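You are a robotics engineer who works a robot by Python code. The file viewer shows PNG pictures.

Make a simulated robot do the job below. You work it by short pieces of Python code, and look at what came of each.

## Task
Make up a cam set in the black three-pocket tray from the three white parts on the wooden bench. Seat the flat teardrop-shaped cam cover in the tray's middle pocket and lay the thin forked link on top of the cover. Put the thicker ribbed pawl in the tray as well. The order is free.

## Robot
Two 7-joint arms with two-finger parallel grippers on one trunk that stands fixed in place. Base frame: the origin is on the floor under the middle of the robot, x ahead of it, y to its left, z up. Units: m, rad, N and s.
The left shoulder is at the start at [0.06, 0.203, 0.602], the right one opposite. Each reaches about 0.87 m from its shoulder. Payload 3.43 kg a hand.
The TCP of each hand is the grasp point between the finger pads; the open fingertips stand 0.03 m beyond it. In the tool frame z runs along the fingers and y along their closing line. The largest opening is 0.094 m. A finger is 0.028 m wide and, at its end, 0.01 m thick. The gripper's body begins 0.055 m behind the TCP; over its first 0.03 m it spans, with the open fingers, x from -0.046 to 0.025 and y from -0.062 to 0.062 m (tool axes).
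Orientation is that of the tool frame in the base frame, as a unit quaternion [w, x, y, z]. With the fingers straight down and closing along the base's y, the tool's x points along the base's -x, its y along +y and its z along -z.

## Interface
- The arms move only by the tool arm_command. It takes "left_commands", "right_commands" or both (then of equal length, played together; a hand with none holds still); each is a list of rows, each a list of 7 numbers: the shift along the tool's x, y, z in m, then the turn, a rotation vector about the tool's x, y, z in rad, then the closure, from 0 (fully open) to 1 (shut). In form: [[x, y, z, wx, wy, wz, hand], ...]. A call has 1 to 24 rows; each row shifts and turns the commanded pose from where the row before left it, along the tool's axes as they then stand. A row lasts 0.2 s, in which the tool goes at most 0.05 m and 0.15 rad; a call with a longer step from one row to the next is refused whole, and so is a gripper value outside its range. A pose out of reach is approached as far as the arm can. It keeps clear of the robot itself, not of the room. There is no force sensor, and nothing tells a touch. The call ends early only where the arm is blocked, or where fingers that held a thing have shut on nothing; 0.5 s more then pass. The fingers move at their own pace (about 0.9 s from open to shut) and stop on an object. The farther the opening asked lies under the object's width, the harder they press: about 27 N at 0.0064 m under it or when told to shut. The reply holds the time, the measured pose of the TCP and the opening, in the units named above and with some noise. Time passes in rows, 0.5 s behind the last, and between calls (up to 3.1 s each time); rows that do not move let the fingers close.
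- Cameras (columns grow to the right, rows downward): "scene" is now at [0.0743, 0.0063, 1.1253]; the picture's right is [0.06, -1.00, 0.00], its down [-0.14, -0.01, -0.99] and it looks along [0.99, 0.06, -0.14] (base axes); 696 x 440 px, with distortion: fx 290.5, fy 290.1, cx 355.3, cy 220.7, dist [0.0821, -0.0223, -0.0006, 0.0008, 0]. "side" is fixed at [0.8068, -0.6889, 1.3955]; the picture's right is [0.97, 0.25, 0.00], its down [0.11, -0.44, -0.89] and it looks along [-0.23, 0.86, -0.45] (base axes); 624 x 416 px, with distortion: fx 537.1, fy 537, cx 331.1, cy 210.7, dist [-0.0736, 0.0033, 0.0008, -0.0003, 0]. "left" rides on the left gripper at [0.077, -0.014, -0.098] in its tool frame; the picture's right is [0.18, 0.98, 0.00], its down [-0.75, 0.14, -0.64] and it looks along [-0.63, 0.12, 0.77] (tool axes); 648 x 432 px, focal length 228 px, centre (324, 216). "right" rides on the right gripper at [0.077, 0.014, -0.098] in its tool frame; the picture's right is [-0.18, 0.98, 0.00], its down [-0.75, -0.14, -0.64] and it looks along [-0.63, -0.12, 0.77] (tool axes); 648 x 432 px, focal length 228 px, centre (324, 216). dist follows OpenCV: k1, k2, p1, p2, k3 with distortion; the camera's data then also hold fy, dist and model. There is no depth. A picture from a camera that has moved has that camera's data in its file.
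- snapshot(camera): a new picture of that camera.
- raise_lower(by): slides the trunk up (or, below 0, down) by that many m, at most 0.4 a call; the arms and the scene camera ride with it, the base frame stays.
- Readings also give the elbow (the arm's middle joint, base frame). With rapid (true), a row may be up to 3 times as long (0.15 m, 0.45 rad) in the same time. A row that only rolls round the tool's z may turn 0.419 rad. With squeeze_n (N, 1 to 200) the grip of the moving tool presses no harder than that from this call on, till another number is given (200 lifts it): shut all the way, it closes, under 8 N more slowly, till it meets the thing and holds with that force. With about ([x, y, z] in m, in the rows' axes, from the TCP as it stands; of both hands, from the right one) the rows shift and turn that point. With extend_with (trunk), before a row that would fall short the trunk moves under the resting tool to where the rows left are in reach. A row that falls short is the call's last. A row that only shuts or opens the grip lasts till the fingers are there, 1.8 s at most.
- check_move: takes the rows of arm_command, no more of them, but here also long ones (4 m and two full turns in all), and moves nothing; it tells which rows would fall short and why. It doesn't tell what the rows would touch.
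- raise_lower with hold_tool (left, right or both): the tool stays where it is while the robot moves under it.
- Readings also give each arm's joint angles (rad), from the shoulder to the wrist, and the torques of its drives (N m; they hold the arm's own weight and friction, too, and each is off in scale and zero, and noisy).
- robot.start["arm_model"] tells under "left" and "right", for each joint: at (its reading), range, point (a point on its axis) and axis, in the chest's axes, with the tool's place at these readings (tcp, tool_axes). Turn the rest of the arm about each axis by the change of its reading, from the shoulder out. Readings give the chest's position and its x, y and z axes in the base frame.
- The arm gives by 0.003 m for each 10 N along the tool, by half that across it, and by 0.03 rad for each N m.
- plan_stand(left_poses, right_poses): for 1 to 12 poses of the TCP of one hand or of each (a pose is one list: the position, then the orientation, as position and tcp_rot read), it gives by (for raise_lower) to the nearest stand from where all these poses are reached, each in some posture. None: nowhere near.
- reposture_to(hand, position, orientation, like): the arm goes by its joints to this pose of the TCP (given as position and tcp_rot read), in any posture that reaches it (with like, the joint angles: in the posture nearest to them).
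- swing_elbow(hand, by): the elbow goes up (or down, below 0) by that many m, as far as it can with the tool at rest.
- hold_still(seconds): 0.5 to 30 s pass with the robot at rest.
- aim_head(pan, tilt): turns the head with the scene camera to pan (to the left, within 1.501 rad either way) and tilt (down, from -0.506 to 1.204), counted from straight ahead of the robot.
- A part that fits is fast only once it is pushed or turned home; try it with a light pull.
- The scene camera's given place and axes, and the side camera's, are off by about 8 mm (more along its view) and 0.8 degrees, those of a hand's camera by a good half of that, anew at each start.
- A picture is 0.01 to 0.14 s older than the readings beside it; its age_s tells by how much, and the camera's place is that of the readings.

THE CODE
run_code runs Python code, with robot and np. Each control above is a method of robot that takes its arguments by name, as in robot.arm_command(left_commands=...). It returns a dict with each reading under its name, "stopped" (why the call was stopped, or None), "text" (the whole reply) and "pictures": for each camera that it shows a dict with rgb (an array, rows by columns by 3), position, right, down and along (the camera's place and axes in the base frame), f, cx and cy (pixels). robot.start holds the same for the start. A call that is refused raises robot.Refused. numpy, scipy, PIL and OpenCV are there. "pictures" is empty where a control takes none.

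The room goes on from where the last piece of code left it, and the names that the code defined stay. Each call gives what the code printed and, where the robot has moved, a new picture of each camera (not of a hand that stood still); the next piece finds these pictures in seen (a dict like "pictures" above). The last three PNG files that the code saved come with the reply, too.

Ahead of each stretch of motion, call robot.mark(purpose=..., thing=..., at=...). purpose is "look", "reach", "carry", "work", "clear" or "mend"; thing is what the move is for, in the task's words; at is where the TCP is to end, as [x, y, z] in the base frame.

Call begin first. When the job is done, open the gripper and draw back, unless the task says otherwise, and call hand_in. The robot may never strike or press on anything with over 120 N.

Request:
begin()

```text
The code runs in /workdir/runs/start0.
time_s: 0.0
left_position: [0.2239, 0.4371, 0.8842]
left_tcp_rot: [-0.001, 0.0, 1.0, 0.0]
left_width: 0.0941
left_joint angles: [1.211, -0.396, 0.41, 1.323, -0.089, 1.927, -0.85]
left_joint torques: [-0.88, -6.49, 0.52, -5.54, -0.02, 0.04, -0.01]
left_elbow: [0.0362, 0.2199, 0.9477]
right_position: [0.4255, -0.2025, 0.8579]
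right_tcp_rot: [-0.001, 0.0, 1.0, 0.0]
right_width: 0.0939
right_joint angles: [-0.438, 0.169, -0.035, 1.194, -0.333, 1.904, 0.314]
right_joint torques: [-4.32, -10.38, 2.25, -6.51, 0.1, 0.08, -0.03]
right_elbow: [0.1451, -0.2787, 0.9291]
trunk travel left (down, up): [-0.157, 0.093]
chest position: [0.0016, -0.0007, 0.602]
chest axes: [[1.0, 0.0, -0.0014], [0.0, 1.0, -0.0003], [0.0014, 0.0003, 1.0]]
head pan, tilt: [0.058, 0.136]
at 0 s; pictures: scene, right, left, side
```

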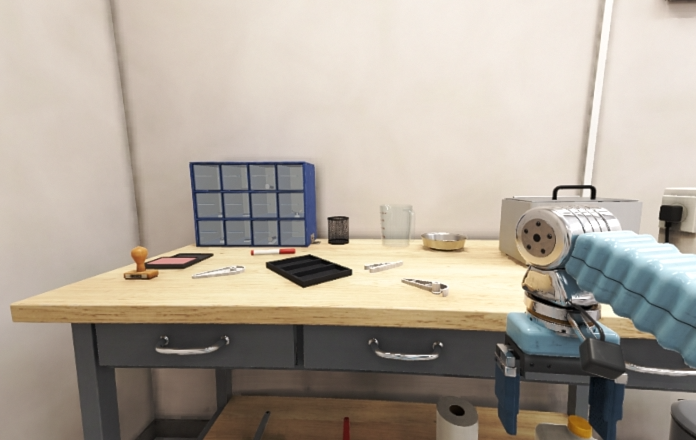

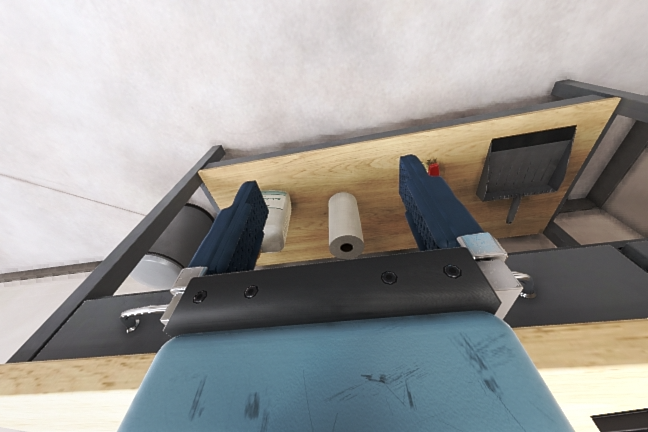

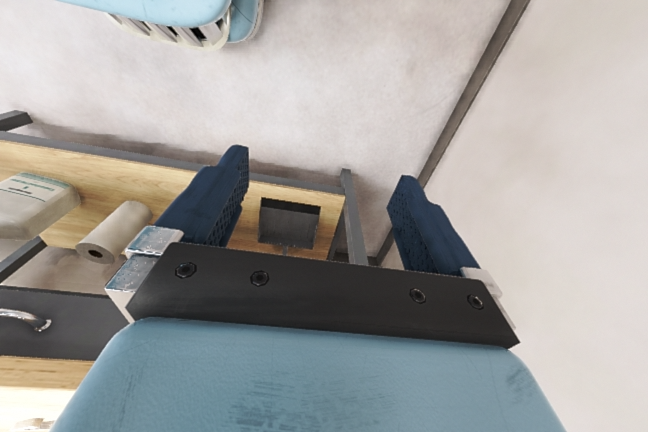

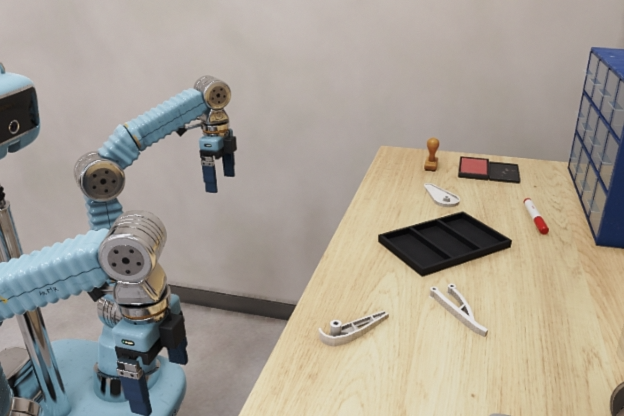

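```python
import cv2, json
from PIL import Image
S=robot.start
print(S.keys())
for k,v in S['pictures'].items():
    print(k,{a:(b if a!='rgb' else b.shape) for a,b in v.items()})
print(json.dumps(S['arm_model'],default=lambda o:np.array(o).tolist()))
def crop(p,box,name,s=4):
    rgb=p['rgb'] if isinstance(p,dict) else p
    im=Image.fromarray(np.array(rgb).astype(np.uint8)).crop(box)
    im=im.resize((int(im.width*s),int(im.height*s)),Image.BICUBIC); im.save(name)
crop(S['pictures']['side'],(300,160,560,370),'a.png',5)
crop(S['pictures']['scene'],(170,230,470,320),'b.png',5)
```

```text
dict_keys(['stopped', 'text', 'time_s', 'left_position', 'left_tcp_rot', 'left_width', 'left_joint angles', 'left_joint torques', 'left_elbow', 'right_position', 'right_tcp_rot', 'right_width', 'right_joint angles', 'right_joint torques', 'right_elbow', 'trunk travel left (down, up)', 'chest position', 'chest axes', 'head pan, tilt', 'pictures', 'arm_model'])
scene {'position': array([0.0743, 0.0063, 1.1253]), 'right': array([ 5.830e-02, -9.983e-01,  2.000e-04]), 'down': array([-0.1363, -0.0082, -0.9906]), 'along': array([ 0.9889,  0.0577, -0.1366]), 'f': 290.5, 'cx': 355.3, 'cy': 220.7, 'fy': 290.1, 'dist': array([ 0.0821, -0.0223, -0.0006,  0.0008,  0.    ]), 'model': 'radial', 'age_s': 0.04, 'rgb': (440, 696, 3)}
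right {'position': array([ 0.3492, -0.1868,  0.955 ]), 'right': array([1.838e-01, 9.829e-01, 2.000e-04]), 'down': array([ 0.7544, -0.1412,  0.641 ]), 'along': array([ 0.6301, -0.1177, -0.7675]), 'f': 227.6, 'cx': 324.0, 'cy': 216.0, 'age_s': 0.02, 'rgb': (432, 648, 3)}
left {'position': array([0.1479, 0.4227, 0.9822]), 'right': array([-0.1845,  0.9829,  0.0012]), 'down': array([0.7534, 0.1406, 0.6423]), 'along': array([ 0.6311,  0.1194, -0.7665]), 'f': 227.6, 'cx': 324.0, 'cy': 216.0, 'age_s': 0.034, 'rgb': (432, 648, 3)}
side {'position': array([ 0.8068, -0.6889,  1.3955]), 'right': array([0.9676, 0.2525, 0.    ]), 'down': array([ 0.1137, -0.4357, -0.8929]), 'along': array([-0.2254,  0.864 , -0.4503]), 'f': 537.1, 'cx': 331.1, 'cy': 210.7, 'fy': 537.0, 'dist': array([-0.0736,  0.0033,  0.0008, -0.0003,  0.    ]), 'model': 'radial', 'age_s': 0.054, 'rgb': (416, 624, 3)}
{"left": {"at": [1.21039, -0.39689, 0.41085, 1.32331, -0.08936, 1.92667, -0.85015], "range": [[-2.25147, 2.25147], [-1.46608, 2.05949], [-2.56563, 2.56563], [0.03491, 2.56563], [-2.86234, 2.86234], [-2.00713, 2.00713], [-3.00197, 3.00197]], "point": [[0.0594, 0.1472, -0.1509], [0.0592, 0.2026, 0.0012], [0.045, 0.2002, 0.1032], [0.0365, 0.2212, 0.3451], [0.0882, 0.2852, 0.4147], [0.2212, 0.4369, 0.4901], [0.2214, 0.437, 0.4201]], "axis": [[-0.0013, 0.3426, 0.9395], [-0.9356, 0.3313, -0.1221], [0.1376, 0.0238, -0.9902], [-0.7279, 0.6804, -0.0848], [-0.6176, -0.7043, -0.3502], [-0.7516, 0.6596, -0.0012], [-0.0021, -0.0006, 1.0]], "slides": [false, false, false, false, false, false, false], "tcp": [0.2217, 0.4371, 0.2851], "tool_axes": [[-1.0, -0.0003, -0.0021], [-0.0003, 1.0, 0.0007], [0.0021, 0.0006, -1.0]]}, "right": {"at": [-0.43825, 0.16912, -0.03421, 1.19293, -0.33388, 1.90363, 0.31381], "range": [[-2.25147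, 2.25147], [-1.46608, 2.05949], [-2.56563, 2.56563], [0.03491, 2.56563], [-2.86234, 2.86234], [-2.00713, 2.00713], [-3.00197, 3.00197]], "point": [[0.0594, -0.1474, -0.151], [0.0592, -0.203, 0.0011], [0.0747, -0.2309, 0.099], [0.1442, -0.2807, 0.3265], [0.2282, -0.266, 0.3923], [0.4217, -0.2031, 0.4631], [0.4218, -0.2031, 0.3931]], "axis": [[0.0013, 0.3432, -0.9393], [-0.4248, 0.8505, 0.3101], [0.1512, -0.2711, 0.9506], [-0.3941, 0.8654, 0.3095], [0.8984, 0.2917, 0.3284], [-0.3088, 0.9511, -0.0001], [0.0018, 0.0005, -1.0]], "slides": [false, false, false, false, false, false, false], "tcp": [0.422, -0.203, 0.2581], "tool_axes": [[-1.0, -0.0001, -0.0018], [-0.0001, 1.0, 0.0005], [0.0018, 0.0005, -1.0]]}}
at 0 s; pictures: a.png, b.png
```

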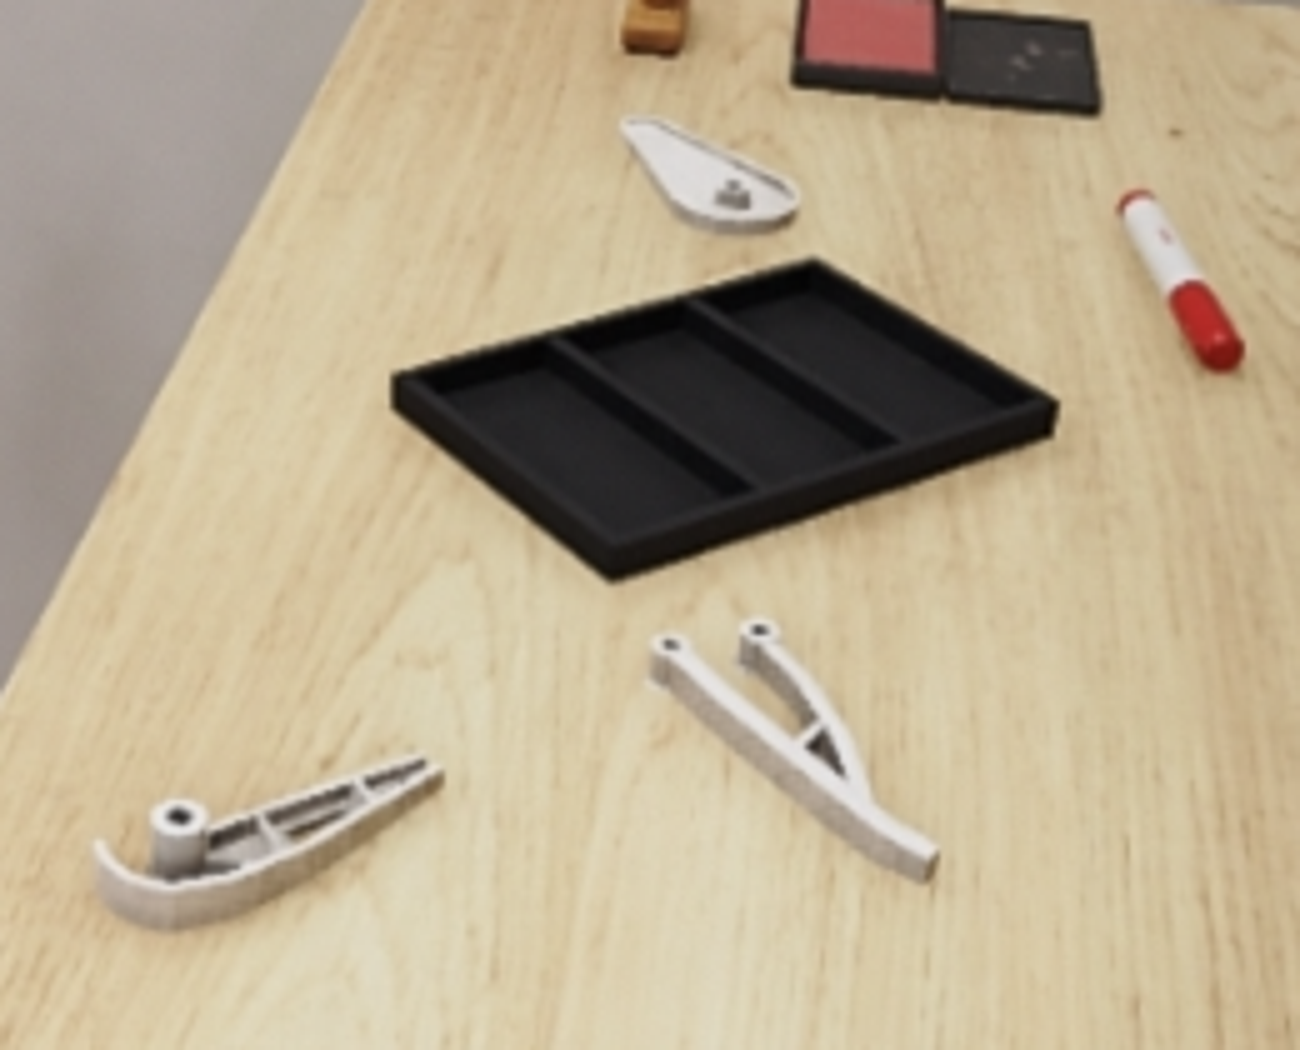

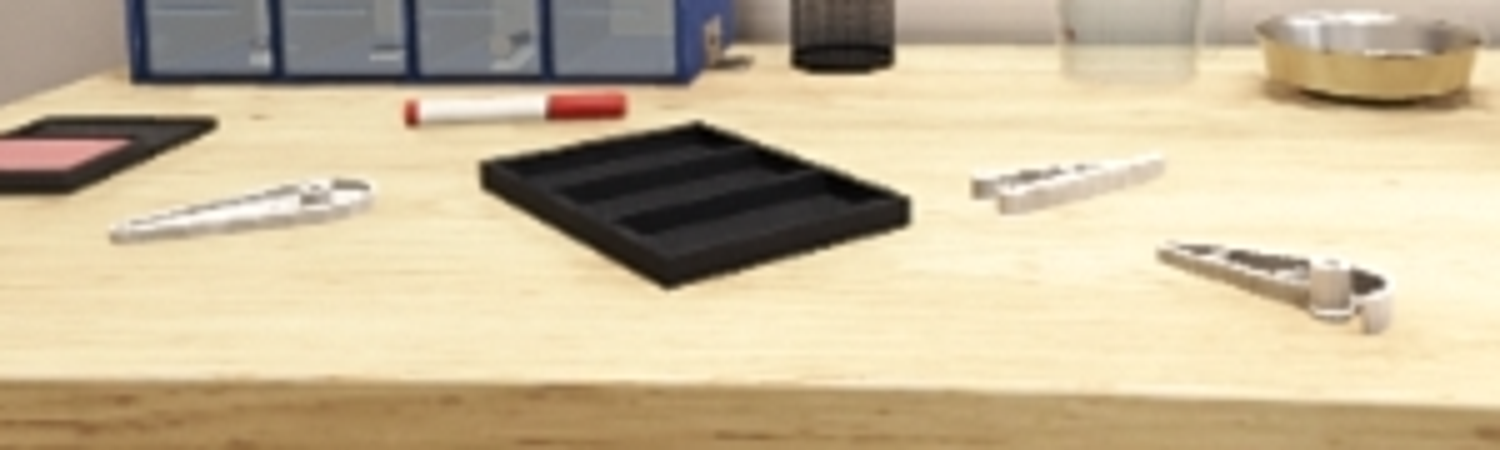

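```python
from scipy.spatial.transform import Rotation as Rot
from scipy.optimize import least_squares
def Kof(p): return np.array([[p['f'],0,p['cx']],[0,p.get('fy',p['f']),p['cy']],[0,0,1.]])
def Rof(p):
    R=np.array([p['right'],p['down'],p['along']],float).T
    u,s,vt=np.linalg.svd(R); return u@vt
def ray(p,uv):
    d=np.array(p.get('dist',np.zeros(5)),float)
    x=cv2.undistortPoints(np.array(uv,float).reshape(-1,1,2),Kof(p),d).reshape(-1,2)
    v=np.c_[x,np.ones(len(x))]@Rof(p).T
    v/=np.linalg.norm(v,axis=1,keepdims=True)
    return v[0] if np.ndim(uv)==1 else v
def proj(p,X):
    X=np.array(X,float); Xc=(X.reshape(-1,3)-p['position'])@Rof(p)
    uv,_=cv2.projectPoints(Xc,np.zeros(3),np.zeros(3),Kof(p),np.array(p.get('dist',np.zeros(5)),float))
    uv=uv.reshape(-1,2); return uv[0] if X.ndim==1 else uv
def onz(p,uv,z):
    v=ray(p,uv); o=np.array(p['position'])
    t=(z-o[2])/v[...,2]
    return o+v*np.expand_dims(t,-1)
def tri(obs):
    A=np.zeros((3,3));b=np.zeros(3)
    for p,uv in obs:
        v=ray(p,uv);M=np.eye(3)-np.outer(v,v);A+=M;b+=M@p['position']
    X=np.linalg.solve(A,b)
    return X,[np.round(proj(p,X)-uv,1) for p,uv in obs]
sd=S['pictures']['side']; sc=S['pictures']['scene']
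A=lambda x,y:np.array([300+x/5-.5,160+y/5-.5]); B=lambda x,y:np.array([170+x/5-.5,230+y/5-.5])
pairs={'trayNear':(A(392,375),B(668,262)),'trayLeft':(A(815,258),B(481,162)),'trayFar':(A(1059,402),B(699,121)),'trayRight':(A(612,547),B(911,198)),
'trayNearBot':(A(392,404),B(668,290)),
'covertip':(A(625,121),B(113,233)),'coverboss':(A(734,185),B(316,184)),'linkE1':(A(668,644),B(1012,194)),'linkE2':(A(759,629),B(985,178)),'linkTip':(A(932,856),B(1162,157)),
'pawlboss':(A(179,817),B(1331,263)),'pawltip':(A(436,765),B(1162,245))}
for k,(a,b) in pairs.items():
    X,r=tri([(sd,a),(sc,b)]); print(k,X.round(4),r)
```

```text
trayNear [0.6729 0.1562 0.9125] [array([-0.8,  2.5]), array([-1. , -1.9])]
trayLeft [0.8196 0.2915 0.9131] [array([-0.5,  2.2]), array([-0.7, -1.5])]
trayFar [0.9098 0.1942 0.9139] [array([-0.6,  2.6]), array([-0.7, -1.4])]
trayRight [0.763  0.0578 0.9144] [array([-1. ,  2.8]), array([-1. , -1.7])]
trayNearBot [0.6733 0.1566 0.9   ] [array([-0.8,  2.5]), array([-1.1, -2. ])]
covertip [0.7311 0.4337 0.9021] [array([-0.3,  1.7]), array([-0.7, -1.5])]
coverboss [0.7838 0.3623 0.9099] [array([-0.3,  1.4]), array([-0.5, -1.1])]
linkE1 [0.7852 0.0092 0.9116] [array([-1.4,  3.6]), array([-1.3, -2.1])]
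linkE2 [0.8121 0.0234 0.9119] [array([-1.4,  3.8]), array([-1.3, -2.1])]
linkTip [ 0.8655 -0.0731  0.9098] [array([-1.7,  4.1]), array([-1.3, -1.9])]
pawlboss [ 0.6618 -0.1209  0.9222] [array([-1.9,  3.2]), array([-1.8, -2. ])]
pawltip [ 0.7244 -0.0597  0.9065] [array([-1.5,  3. ]), array([-1.3, -1.7])]
at 0 s; pictures: none, as the robot has not moved
```

```python
def Rtool(az,tilt,flip=True,roll=0):
    az=np.radians(az);t=np.radians(tilt)
    z=np.array([np.sin(t)*np.cos(az),np.sin(t)*np.sin(az),-np.cos(t)])
    y=np.array([-np.sin(az),np.cos(az),0.])
    if flip:y=-y
    R=np.c_[np.cross(y,z),y,z]
    return R@Rot.from_rotvec([0,0,np.radians(roll)]).as_matrix()
def q_of(R):
    q=Rot.from_matrix(R).as_quat(); return [float(q[3]),float(q[0]),float(q[1]),float(q[2])]
def R_of(q): return Rot.from_quat([q[1],q[2],q[3],q[0]]).as_matrix()
for tilt in (0,30,45,55,65):
  for flip in (False,True):
    try:
        r=robot.plan_stand(left_poses=[[0.79,0.175,0.93]+q_of(Rtool(0,tilt,flip))])
        print(tilt,flip,r['text'])
    except Exception as e: print(tilt,flip,e)
```

```text
0 False by: None
0 True by: None
30 False by: None
30 True by: None
45 False by: None
45 True by: None
55 False by: None
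55 True by: None
65 False by: None
65 True by: None
at 0 s; pictures: scene, side
```

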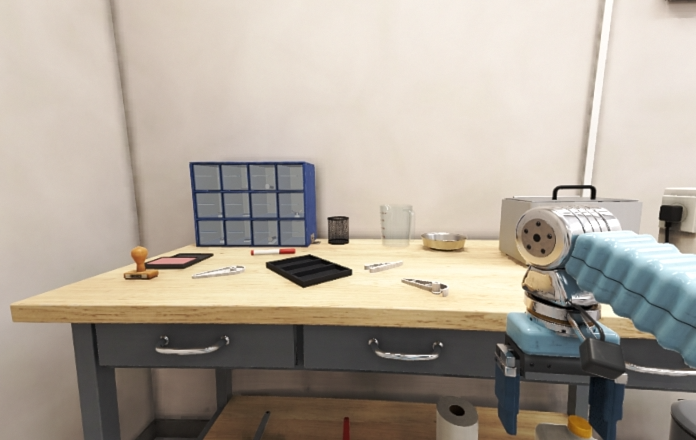

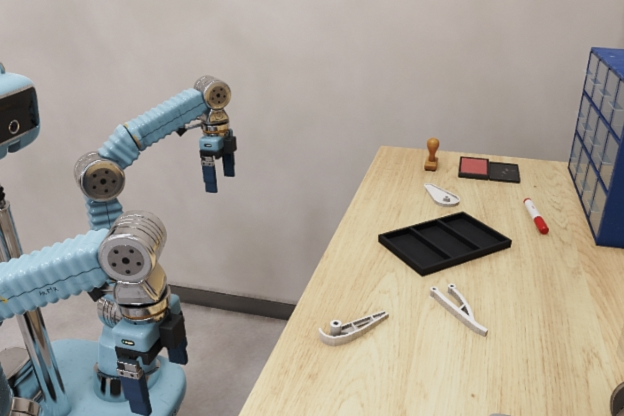

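```python
def snap(cam,n=1):
    ps=[robot.snapshot(camera=cam)['pictures'][cam] for i in range(n)]
    p=dict(ps[-1]); p['rgb']=np.mean([q['rgb'].astype(float) for q in ps],0)
    for k in ('position','right','down','along'): p[k]=np.mean([q[k] for q in ps],0)
    return p
sd0=snap('side',8); sc0=snap('scene',8)
crop(sd0,(415,175,470,215),'a.png',20)
crop(sd0,(310,275,500,355),'b.png',8)
crop(sd0,(60,60,260,416),'c.png',4)
print(robot.snapshot(camera='side')['text'])
```

```text
taken
at 0 s; pictures: a.png, b.png, c.png
```

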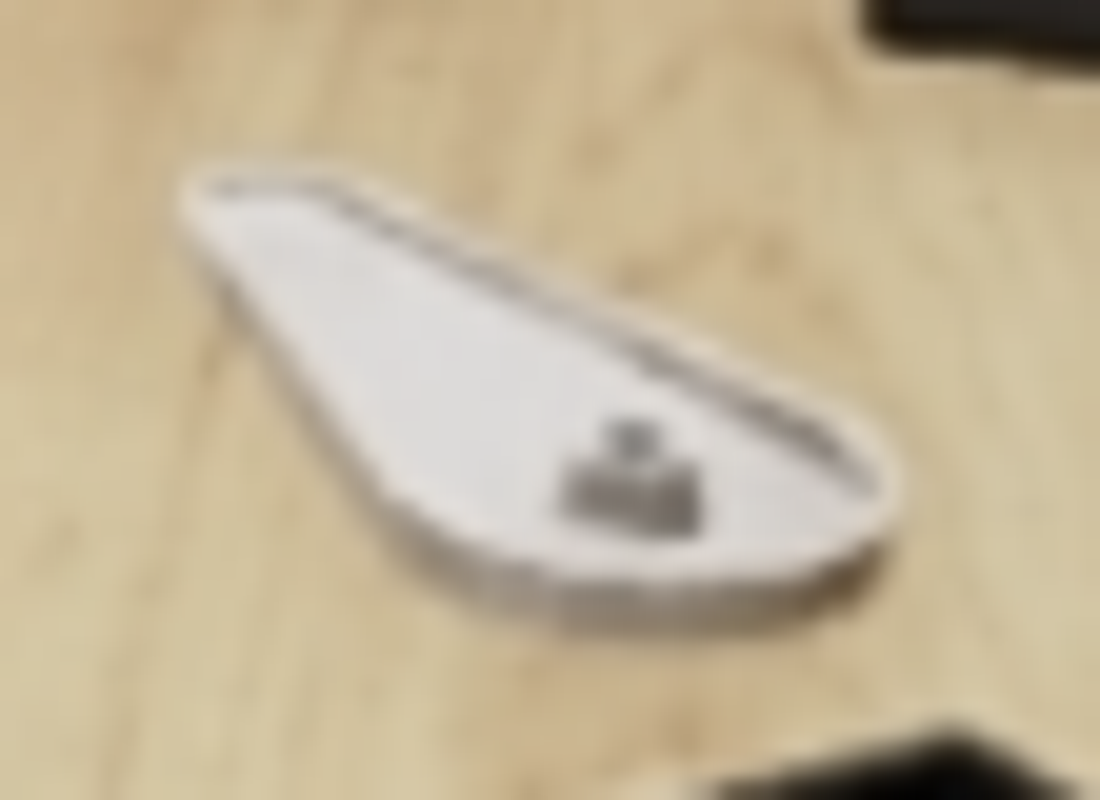

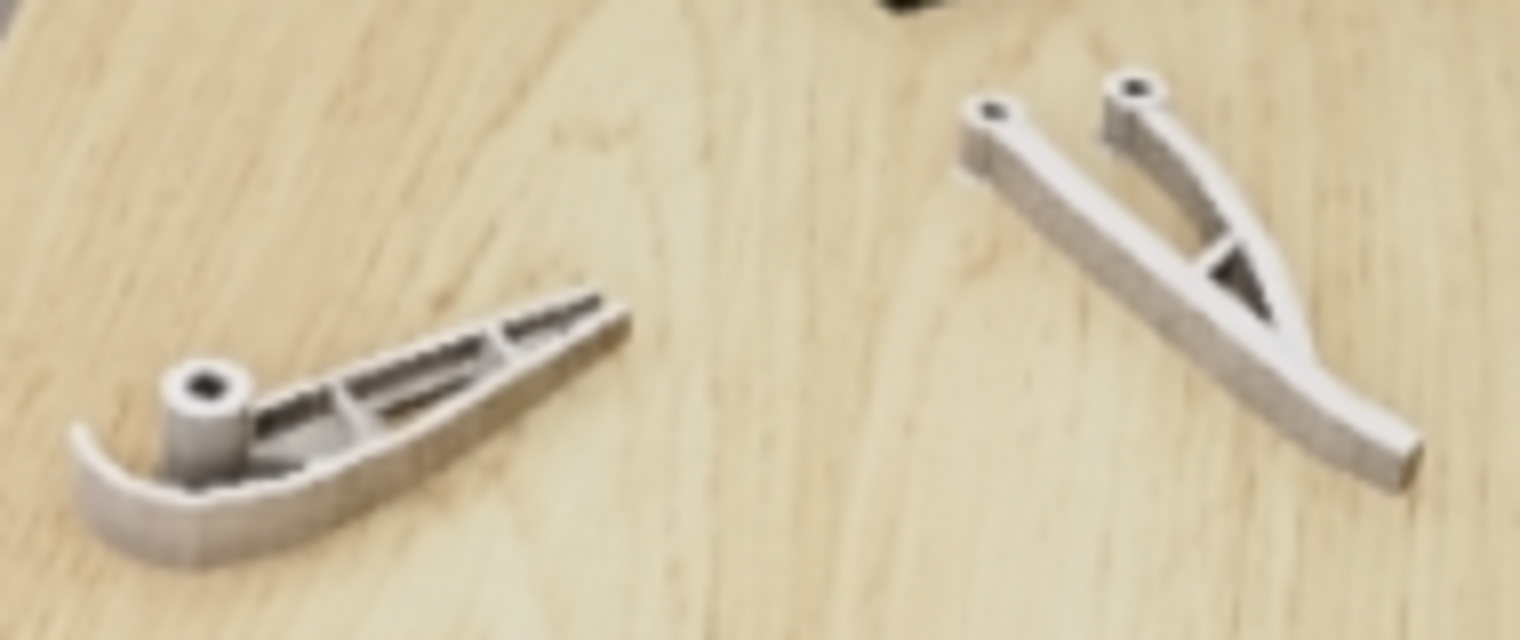

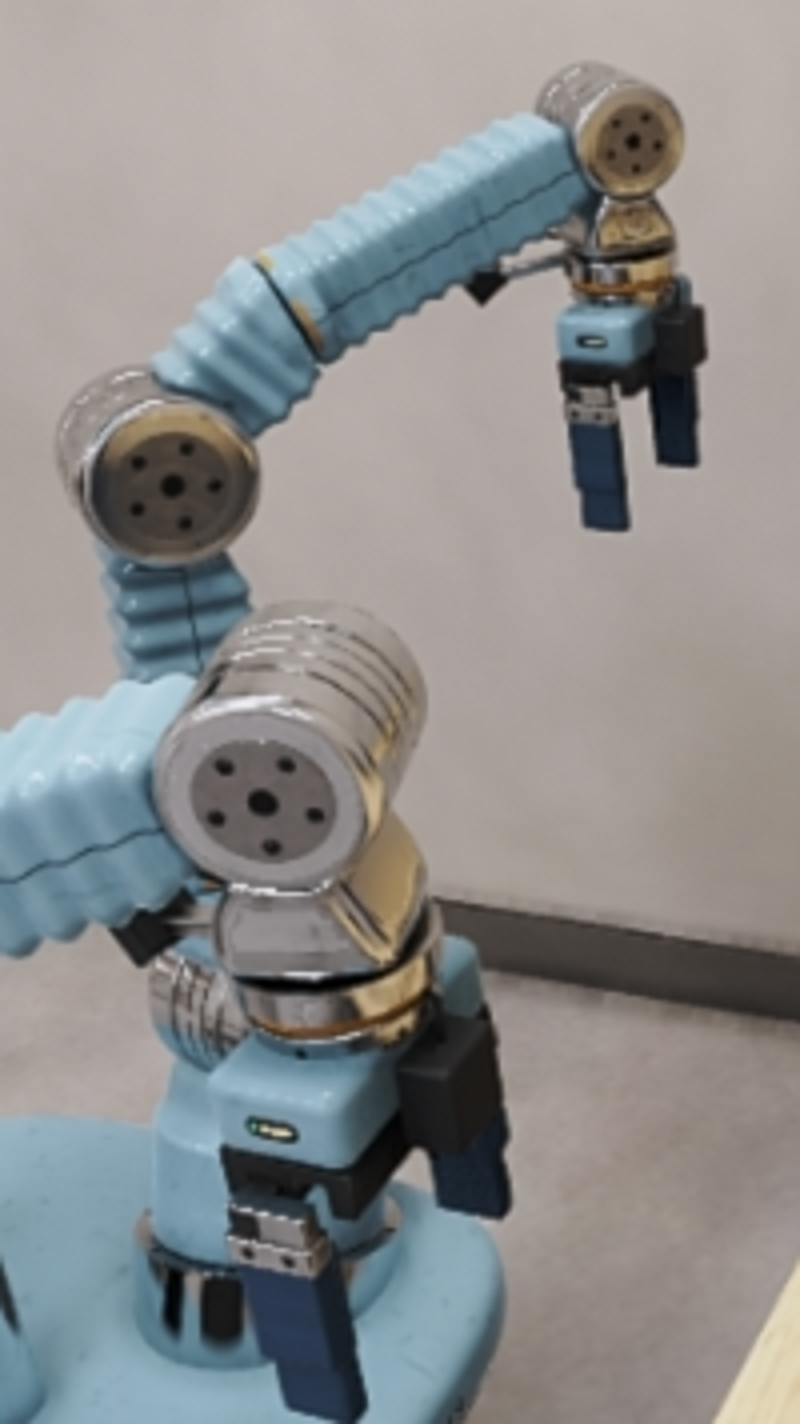

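```python
import time
AM=S['arm_model']
def fk(h,q,cz=0.602,full=False):
    m=AM[h];R=np.eye(3);t=np.zeros(3);pts=[];axs=[]
    for i in range(7):
        p=np.array(m['point'][i]);a=np.array(m['axis'][i]);a=a/np.linalg.norm(a)
        pts.append(R@p+t);axs.append(R@a)
        Ri=cv2.Rodrigues(a*(q[i]-m['at'][i]))[0]
        t=R@(p-Ri@p)+t;R=R@Ri
    o=np.array([0.0016,-0.0007,cz])
    P=R@np.array(m['tcp'])+t+o;Rt=R@np.array(m['tool_axes']).T
    if full:return P,Rt,np.array(pts)+o,np.array(axs)
    return P,Rt
for h in ('left','right'):
    print(fk(h,S[h+'_joint angles']))
q=np.array(S['left_joint angles'])
for a in (0.035,0.1,0.2,0.3,0.4,0.6):
    q[3]=a;P,R,pts,_=fk('left',q,full=True);print(a,np.linalg.norm(pts[5]-pts[1]))
t0=time.time()
for tilt in (0,30,45,60,75,90):
    out=[]
    for x in (0.5,0.55,0.6,0.65,0.7,0.75,0.8,0.85):
        r=robot.plan_stand(left_poses=[[x,0.2,0.93]+q_of(Rtool(0,tilt,False))])
        out.append((x,r['by']))
    print(tilt,out,time.time()-t0)
```

```text
(array([0.2231452 , 0.43680384, 0.88688614]), array([[-9.99999141e-01, -1.65608190e-03,  1.86327770e-03],
       [-1.65847406e-03,  9.99998796e-01, -5.92458807e-04],
       [-1.86211264e-03, -4.94913600e-04, -1.00000047e+00]]))
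(array([ 0.42343674, -0.20385183,  0.85973833]), array([[-1.00000150e+00,  4.94287419e-04,  6.76842110e-05],
       [ 4.93434517e-04,  9.99999772e-01,  6.86955276e-04],
       [-6.72952437e-05,  6.87167539e-04, -1.00000151e+00]]))
0.035 0.6611377026646698
0.1 0.6627888725823841
0.2 0.6639640287015539
0.3 0.6634822262089435
0.4 0.6613446750499746
0.6 0.6521279451296713
0 [(0.5, None), (0.55, None), (0.6, None), (0.65, None), (0.7, None), (0.75, None), (0.8, None), (0.85, None)] 0.9107072353363037
30 [(0.5, 0.0), (0.55, None), (0.6, None), (0.65, None), (0.7, None), (0.75, None), (0.8, None), (0.85, None)] 1.8269352912902832
45 [(0.5, 0.0), (0.55, 0.0), (0.6, 0.0), (0.65, None), (0.7, None), (0.75, None), (0.8, None), (0.85, None)] 2.758298873901367
60 [(0.5, 0.0), (0.55, 0.0), (0.6, 0.0), (0.65, 0.0), (0.7, None), (0.75, None), (0.8, None), (0.85, None)] 3.708453893661499
75 [(0.5, 0.0), (0.55, 0.0), (0.6, 0.0), (0.65, 0.0), (0.7, 0.0), (0.75, 0.0), (0.8, None), (0.85, None)] 4.635887861251831
90 [(0.5, 0.0), (0.55, 0.0), (0.6, 0.0), (0.65, 0.0), (0.7, 0.0), (0.75, 0.0), (0.8, 0.0), (0.85, None)] 5.589423179626465
at 0 s; pictures: scene, side
```

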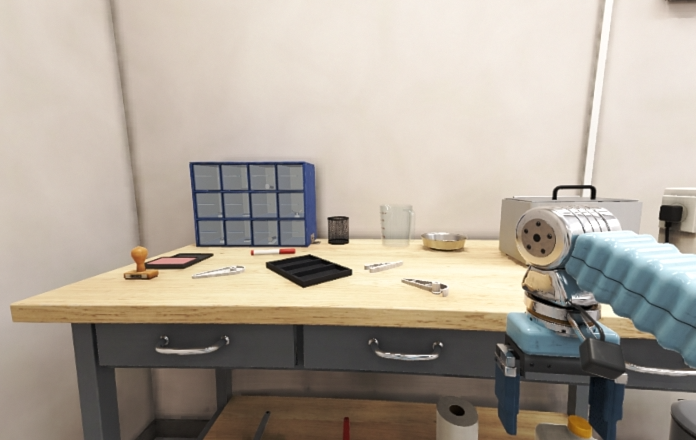

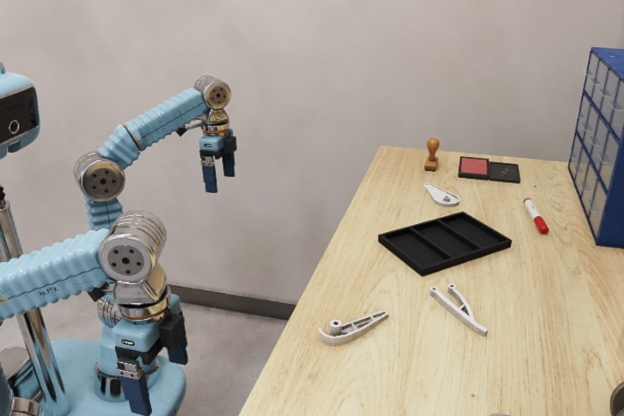

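```python
def row_between(P0,R0,P1,R1,g):
    return [float(v) for v in np.r_[R0.T@(np.array(P1)-P0),Rot.from_matrix(R0.T@R1).as_rotvec(),g]]
P0=np.array(S['left_position']);R0=R_of(S['left_tcp_rot'])
sh=np.array([0.0608,0.202,0.603])
for x in (0.72,0.75,0.77,0.785,0.80,0.82):
    P1=np.array([x,0.2,0.93-0.093]);R1=Rtool(0,60,False)
    r=robot.check_move(left_commands=[row_between(P0,R0,P1,R1,0)])
    print(x,round(np.linalg.norm(P1-0.207*R1[:,2]-sh),3),r['text'])
print(r.keys())
for h in('left','right'):
    P=np.array(S[h+'_position'])
    print(h,proj(sd0,P),proj(sc0,P))
```

```text
0.72 0.587 every row is in reach
0.75 0.612 every row is in reach
0.77 0.628 every row is in reach
0.785 0.641 every row is in reach
0.8 0.654 every row is in reach
0.82 0.671 left hand would fall short: row 1 (row 1: the arm is stretched; short by 0.021 m and 0.035 rad; the last pose is in reach with the trunk moved by 0.05 m; with extend_with the robot looks for a place from which the rows are in reach)
dict_keys(['stopped', 'text', 'left hand would fall short', 'pictures'])
left [218.90940877 170.49309268] [-123.21165865  464.11781931]
right [156.81682533 369.84957872] [542.88587017 399.44460169]
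at 0 s; pictures: scene, side
```

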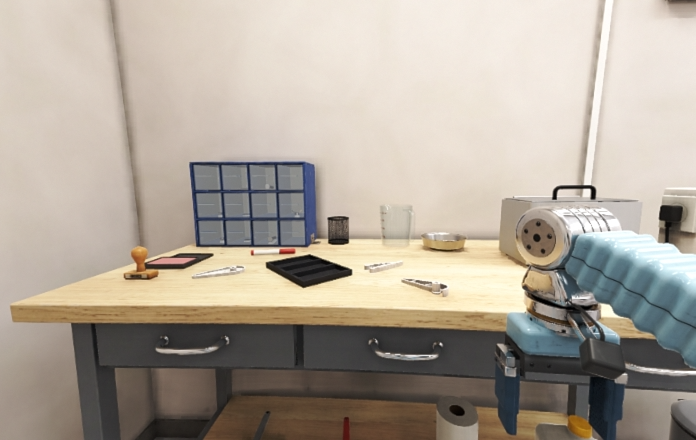

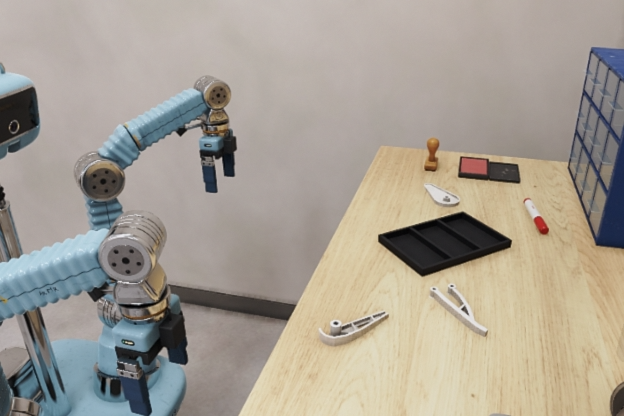

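```python
R1=Rtool(0,60,False);u=np.array([0.56,0,0.335]);u/=np.linalg.norm(u)
for d in (0.654,0.657,0.66,0.663,0.666,0.67,0.68,0.70):
    P1=sh+u*d+0.207*R1[:,2]
    r=robot.check_move(left_commands=[row_between(P0,R0,P1,R1,0)])
    print(d,r['text'][:110])
def ortho(p,c,z,half=0.08,px=900,grid=0.01,name=None,gam=1.0):
    # up = +x, left = +y
    s=2*half/px
    jj,ii=np.meshgrid(np.arange(px),np.arange(px))
    X=np.stack([c[0]+half-ii*s,c[1]+half-jj*s,np.full(ii.shape,z)],-1).reshape(-1,3)
    Xc=(X-p['position'])@Rof(p);x=Xc[:,0]/Xc[:,2];y=Xc[:,1]/Xc[:,2]
    k=np.array(p.get('dist',np.zeros(5)));r2=x*x+y*y;f=1+k[0]*r2+k[1]*r2*r2
    xd=x*f+2*k[2]*x*y+k[3]*(r2+2*x*x);yd=y*f+k[2]*(r2+2*y*y)+2*k[3]*x*y
    K=Kof(p);mu=(K[0,0]*xd+K[0,2]).reshape(px,px).astype(np.float32);mv=(K[1,1]*yd+K[1,2]).reshape(px,px).astype(np.float32)
    im=cv2.remap(np.array(p['rgb'],np.float32),mu,mv,cv2.INTER_CUBIC).clip(0,255)
    im=(255*(im/255)**gam).astype(np.uint8).copy()
    if grid:
        ov=im.copy()
        for gx in np.arange(np.ceil((c[0]-half)/grid),(c[0]+half)/grid)*grid:
            i=int(round((c[0]+half-gx)/s));cv2.line(ov,(0,i),(px,i),(0,120,255),1);cv2.putText(im,'%.2f'%gx,(2,i-2),0,0.4,(255,0,0),1);cv2.putText(ov,'%.2f'%gx,(2,i-2),0,0.4,(255,0,0),1)
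        for gy in np.arange(np.ceil((c[1]-half)/grid),(c[1]+half)/grid)*grid:
            j=int(round((c[1]+half-gy)/s));cv2.line(ov,(j,0),(j,px),(0,120,255),1);cv2.putText(im,'%.2f'%gy,(j+2,12),0,0.4,(255,0,0),1);cv2.putText(ov,'%.2f'%gy,(j+2,12),0,0.4,(255,0,0),1)
        im=cv2.addWeighted(im,0.75,ov,0.25,0)
    if name: Image.fromarray(im).save(name)
    return im
ortho(sd0,(0.765,0.385),0.904,name='a.png');ortho(sd0,(0.83,-0.025),0.911,name='b.png');ortho(sd0,(0.685,-0.10),0.91,name='c.png');
```

```text
0.654 every row is in reach
0.657 every row is in reach
0.66 every row is in reach
0.663 every row is in reach
0.666 left hand would fall short: row 1 (row 1: the arm is stretched; short by 0.01 m and 0.017 rad; the last pose i
0.67 left hand would fall short: row 1 (row 1: the arm is stretched; short by 0.019 m and 0.035 rad; the last pose 
0.68 left hand would fall short: row 1 (row 1: the arm is stretched; short by 0.039 m and 0.052 rad; the last pose 
0.7 left hand would fall short: row 1 (row 1: the arm is stretched; short by 0.084 m and 0.122 rad; no clear postu
at 0 s; pictures: scene, side, a.png, b.png, c.png
```

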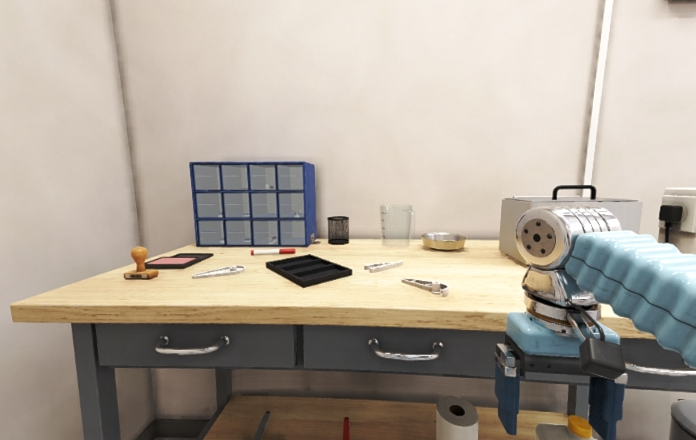

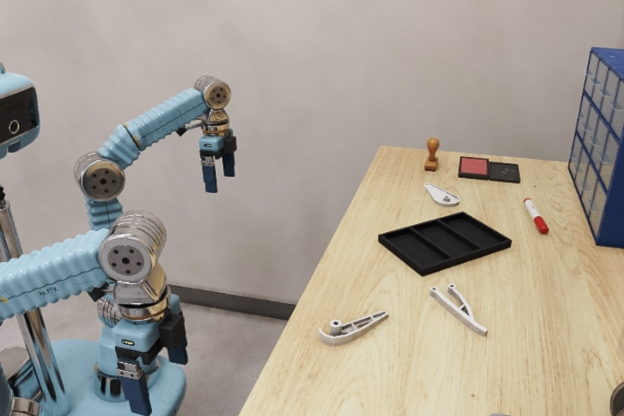

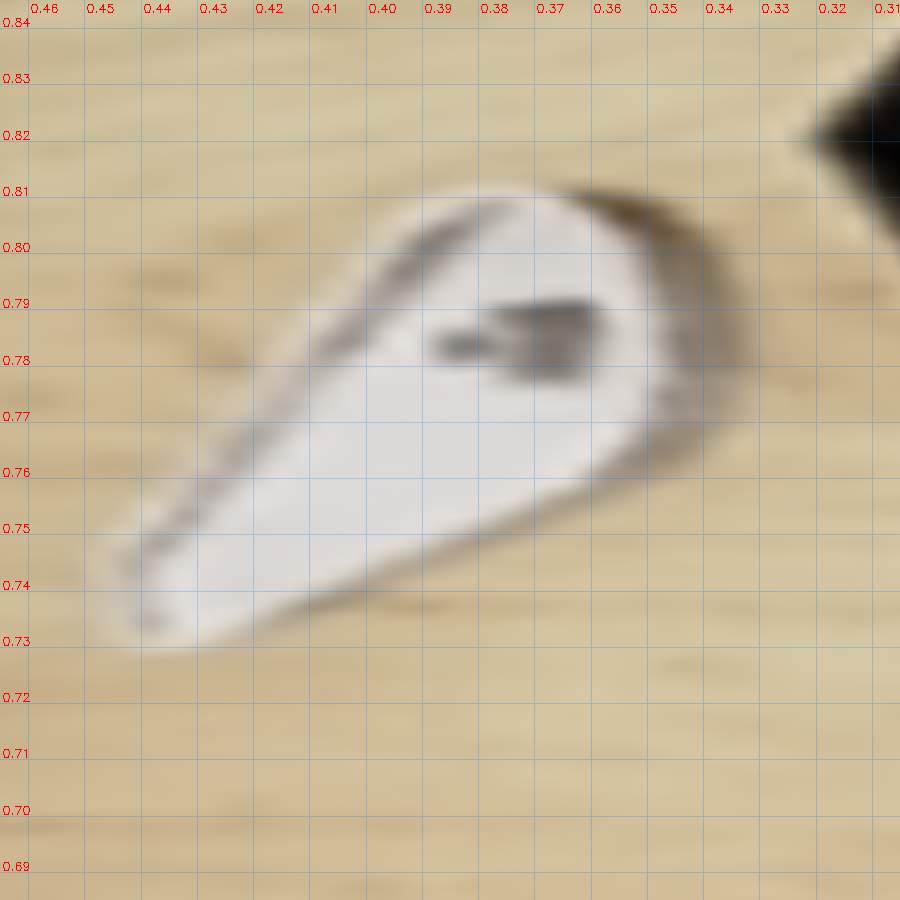

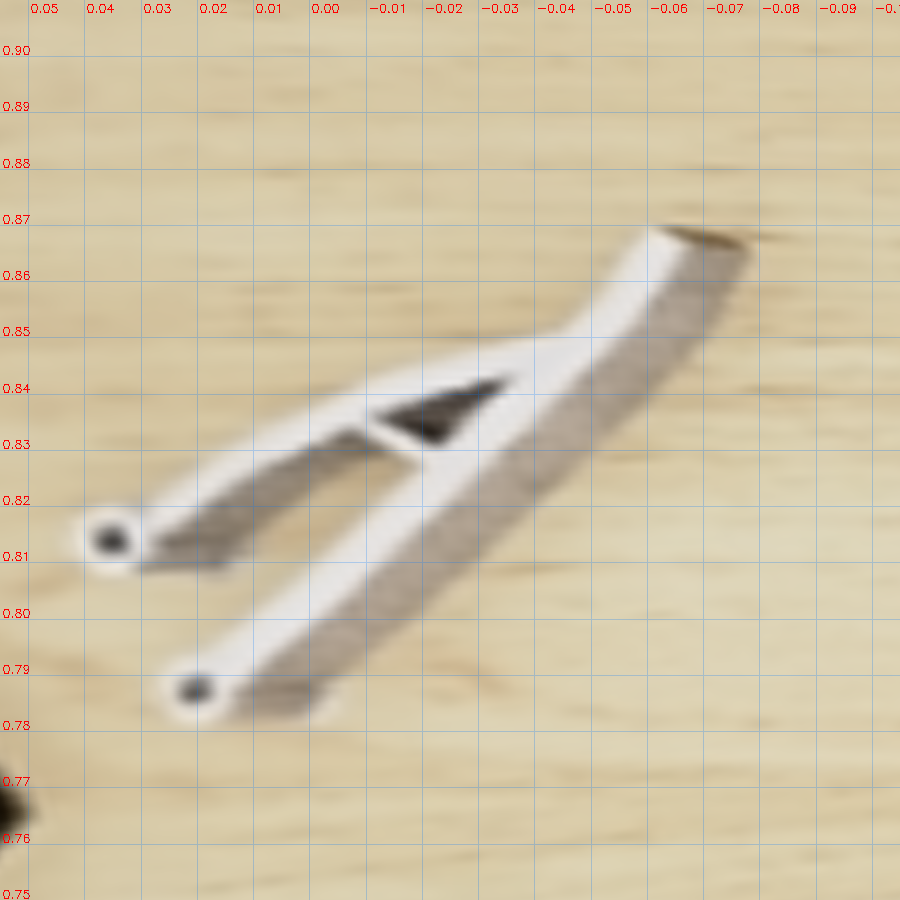

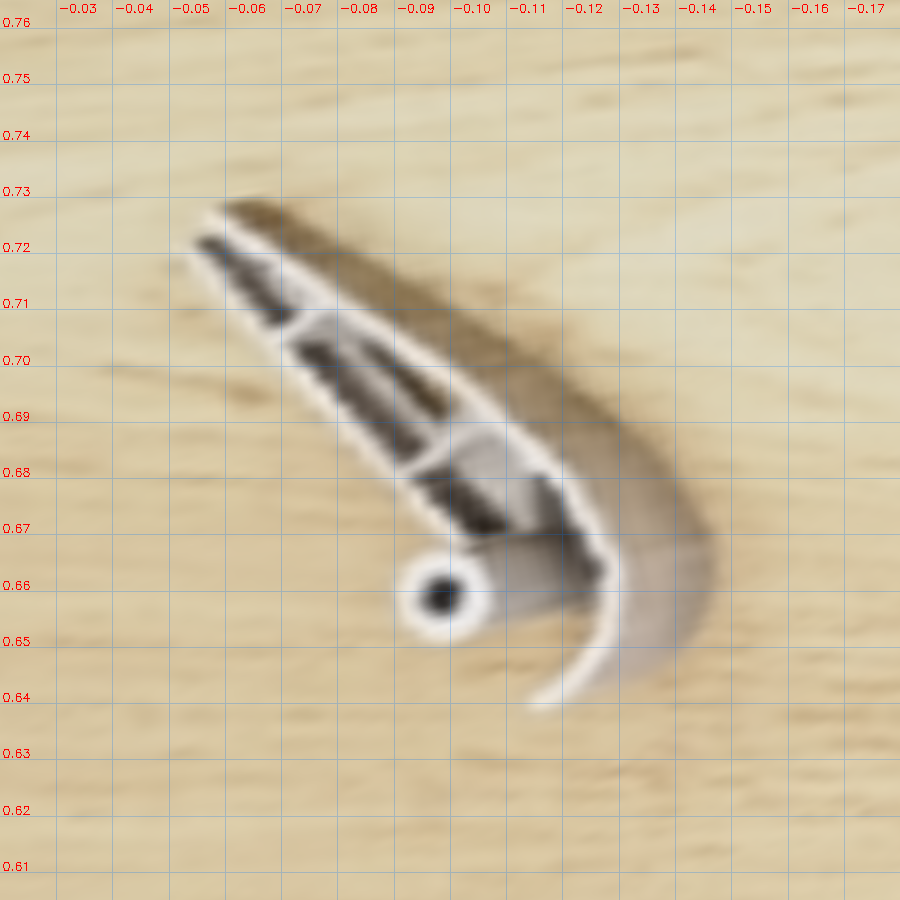

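```python
def overlay(p,box,s,name,segs=(),pts=(),gam=1.0):
    im=Image.fromarray((255*(np.array(p['rgb']).clip(0,255)/255)**gam).astype(np.uint8)).crop(box)
    im=np.array(im.resize((int(im.width*s),int(im.height*s)),Image.BICUBIC))
    f=lambda X:tuple(int(round(v)) for v in (proj(p,X)+0.5-box[:2])*s)
    for a,b in segs: cv2.line(im,f(a),f(b),(255,0,0),1,cv2.LINE_AA)
    for a in pts: cv2.circle(im,f(a),3,(0,200,0),-1)
    Image.fromarray(im).save(name)
def boxsegs(P,R,lo,hi):
    import itertools
    C=[np.array(c) for c in itertools.product(*zip(lo,hi))]
    return [(P+R@a,P+R@b) for i,a in enumerate(C) for b in C[i+1:] if (a!=b).sum()==1]
def handsegs(P,R,w):
    return boxsegs(P,R,(-.014,w/2,-.03),(.014,w/2+.01,.03))+boxsegs(P,R,(-.014,-w/2-.01,-.03),(.014,-w/2,.03))+boxsegs(P,R,(-.046,-.062,-.085),(.025,.062,-.055))
Pr=np.array(S['right_position']);Rr=R_of(S['right_tcp_rot'])
overlay(sd0,(80,270,210,416),8,'a.png',handsegs(Pr,Rr,.094),gam=.6)
overlay(sd0,(165,100,255,200),11,'b.png',handsegs(P0,R0,.094),gam=.6)
overlay(sc0,(480,290,650,440),7,'c.png',handsegs(Pr,Rr,.094),gam=.6)
```

```text
at 0 s; pictures: a.png, b.png, c.png
```

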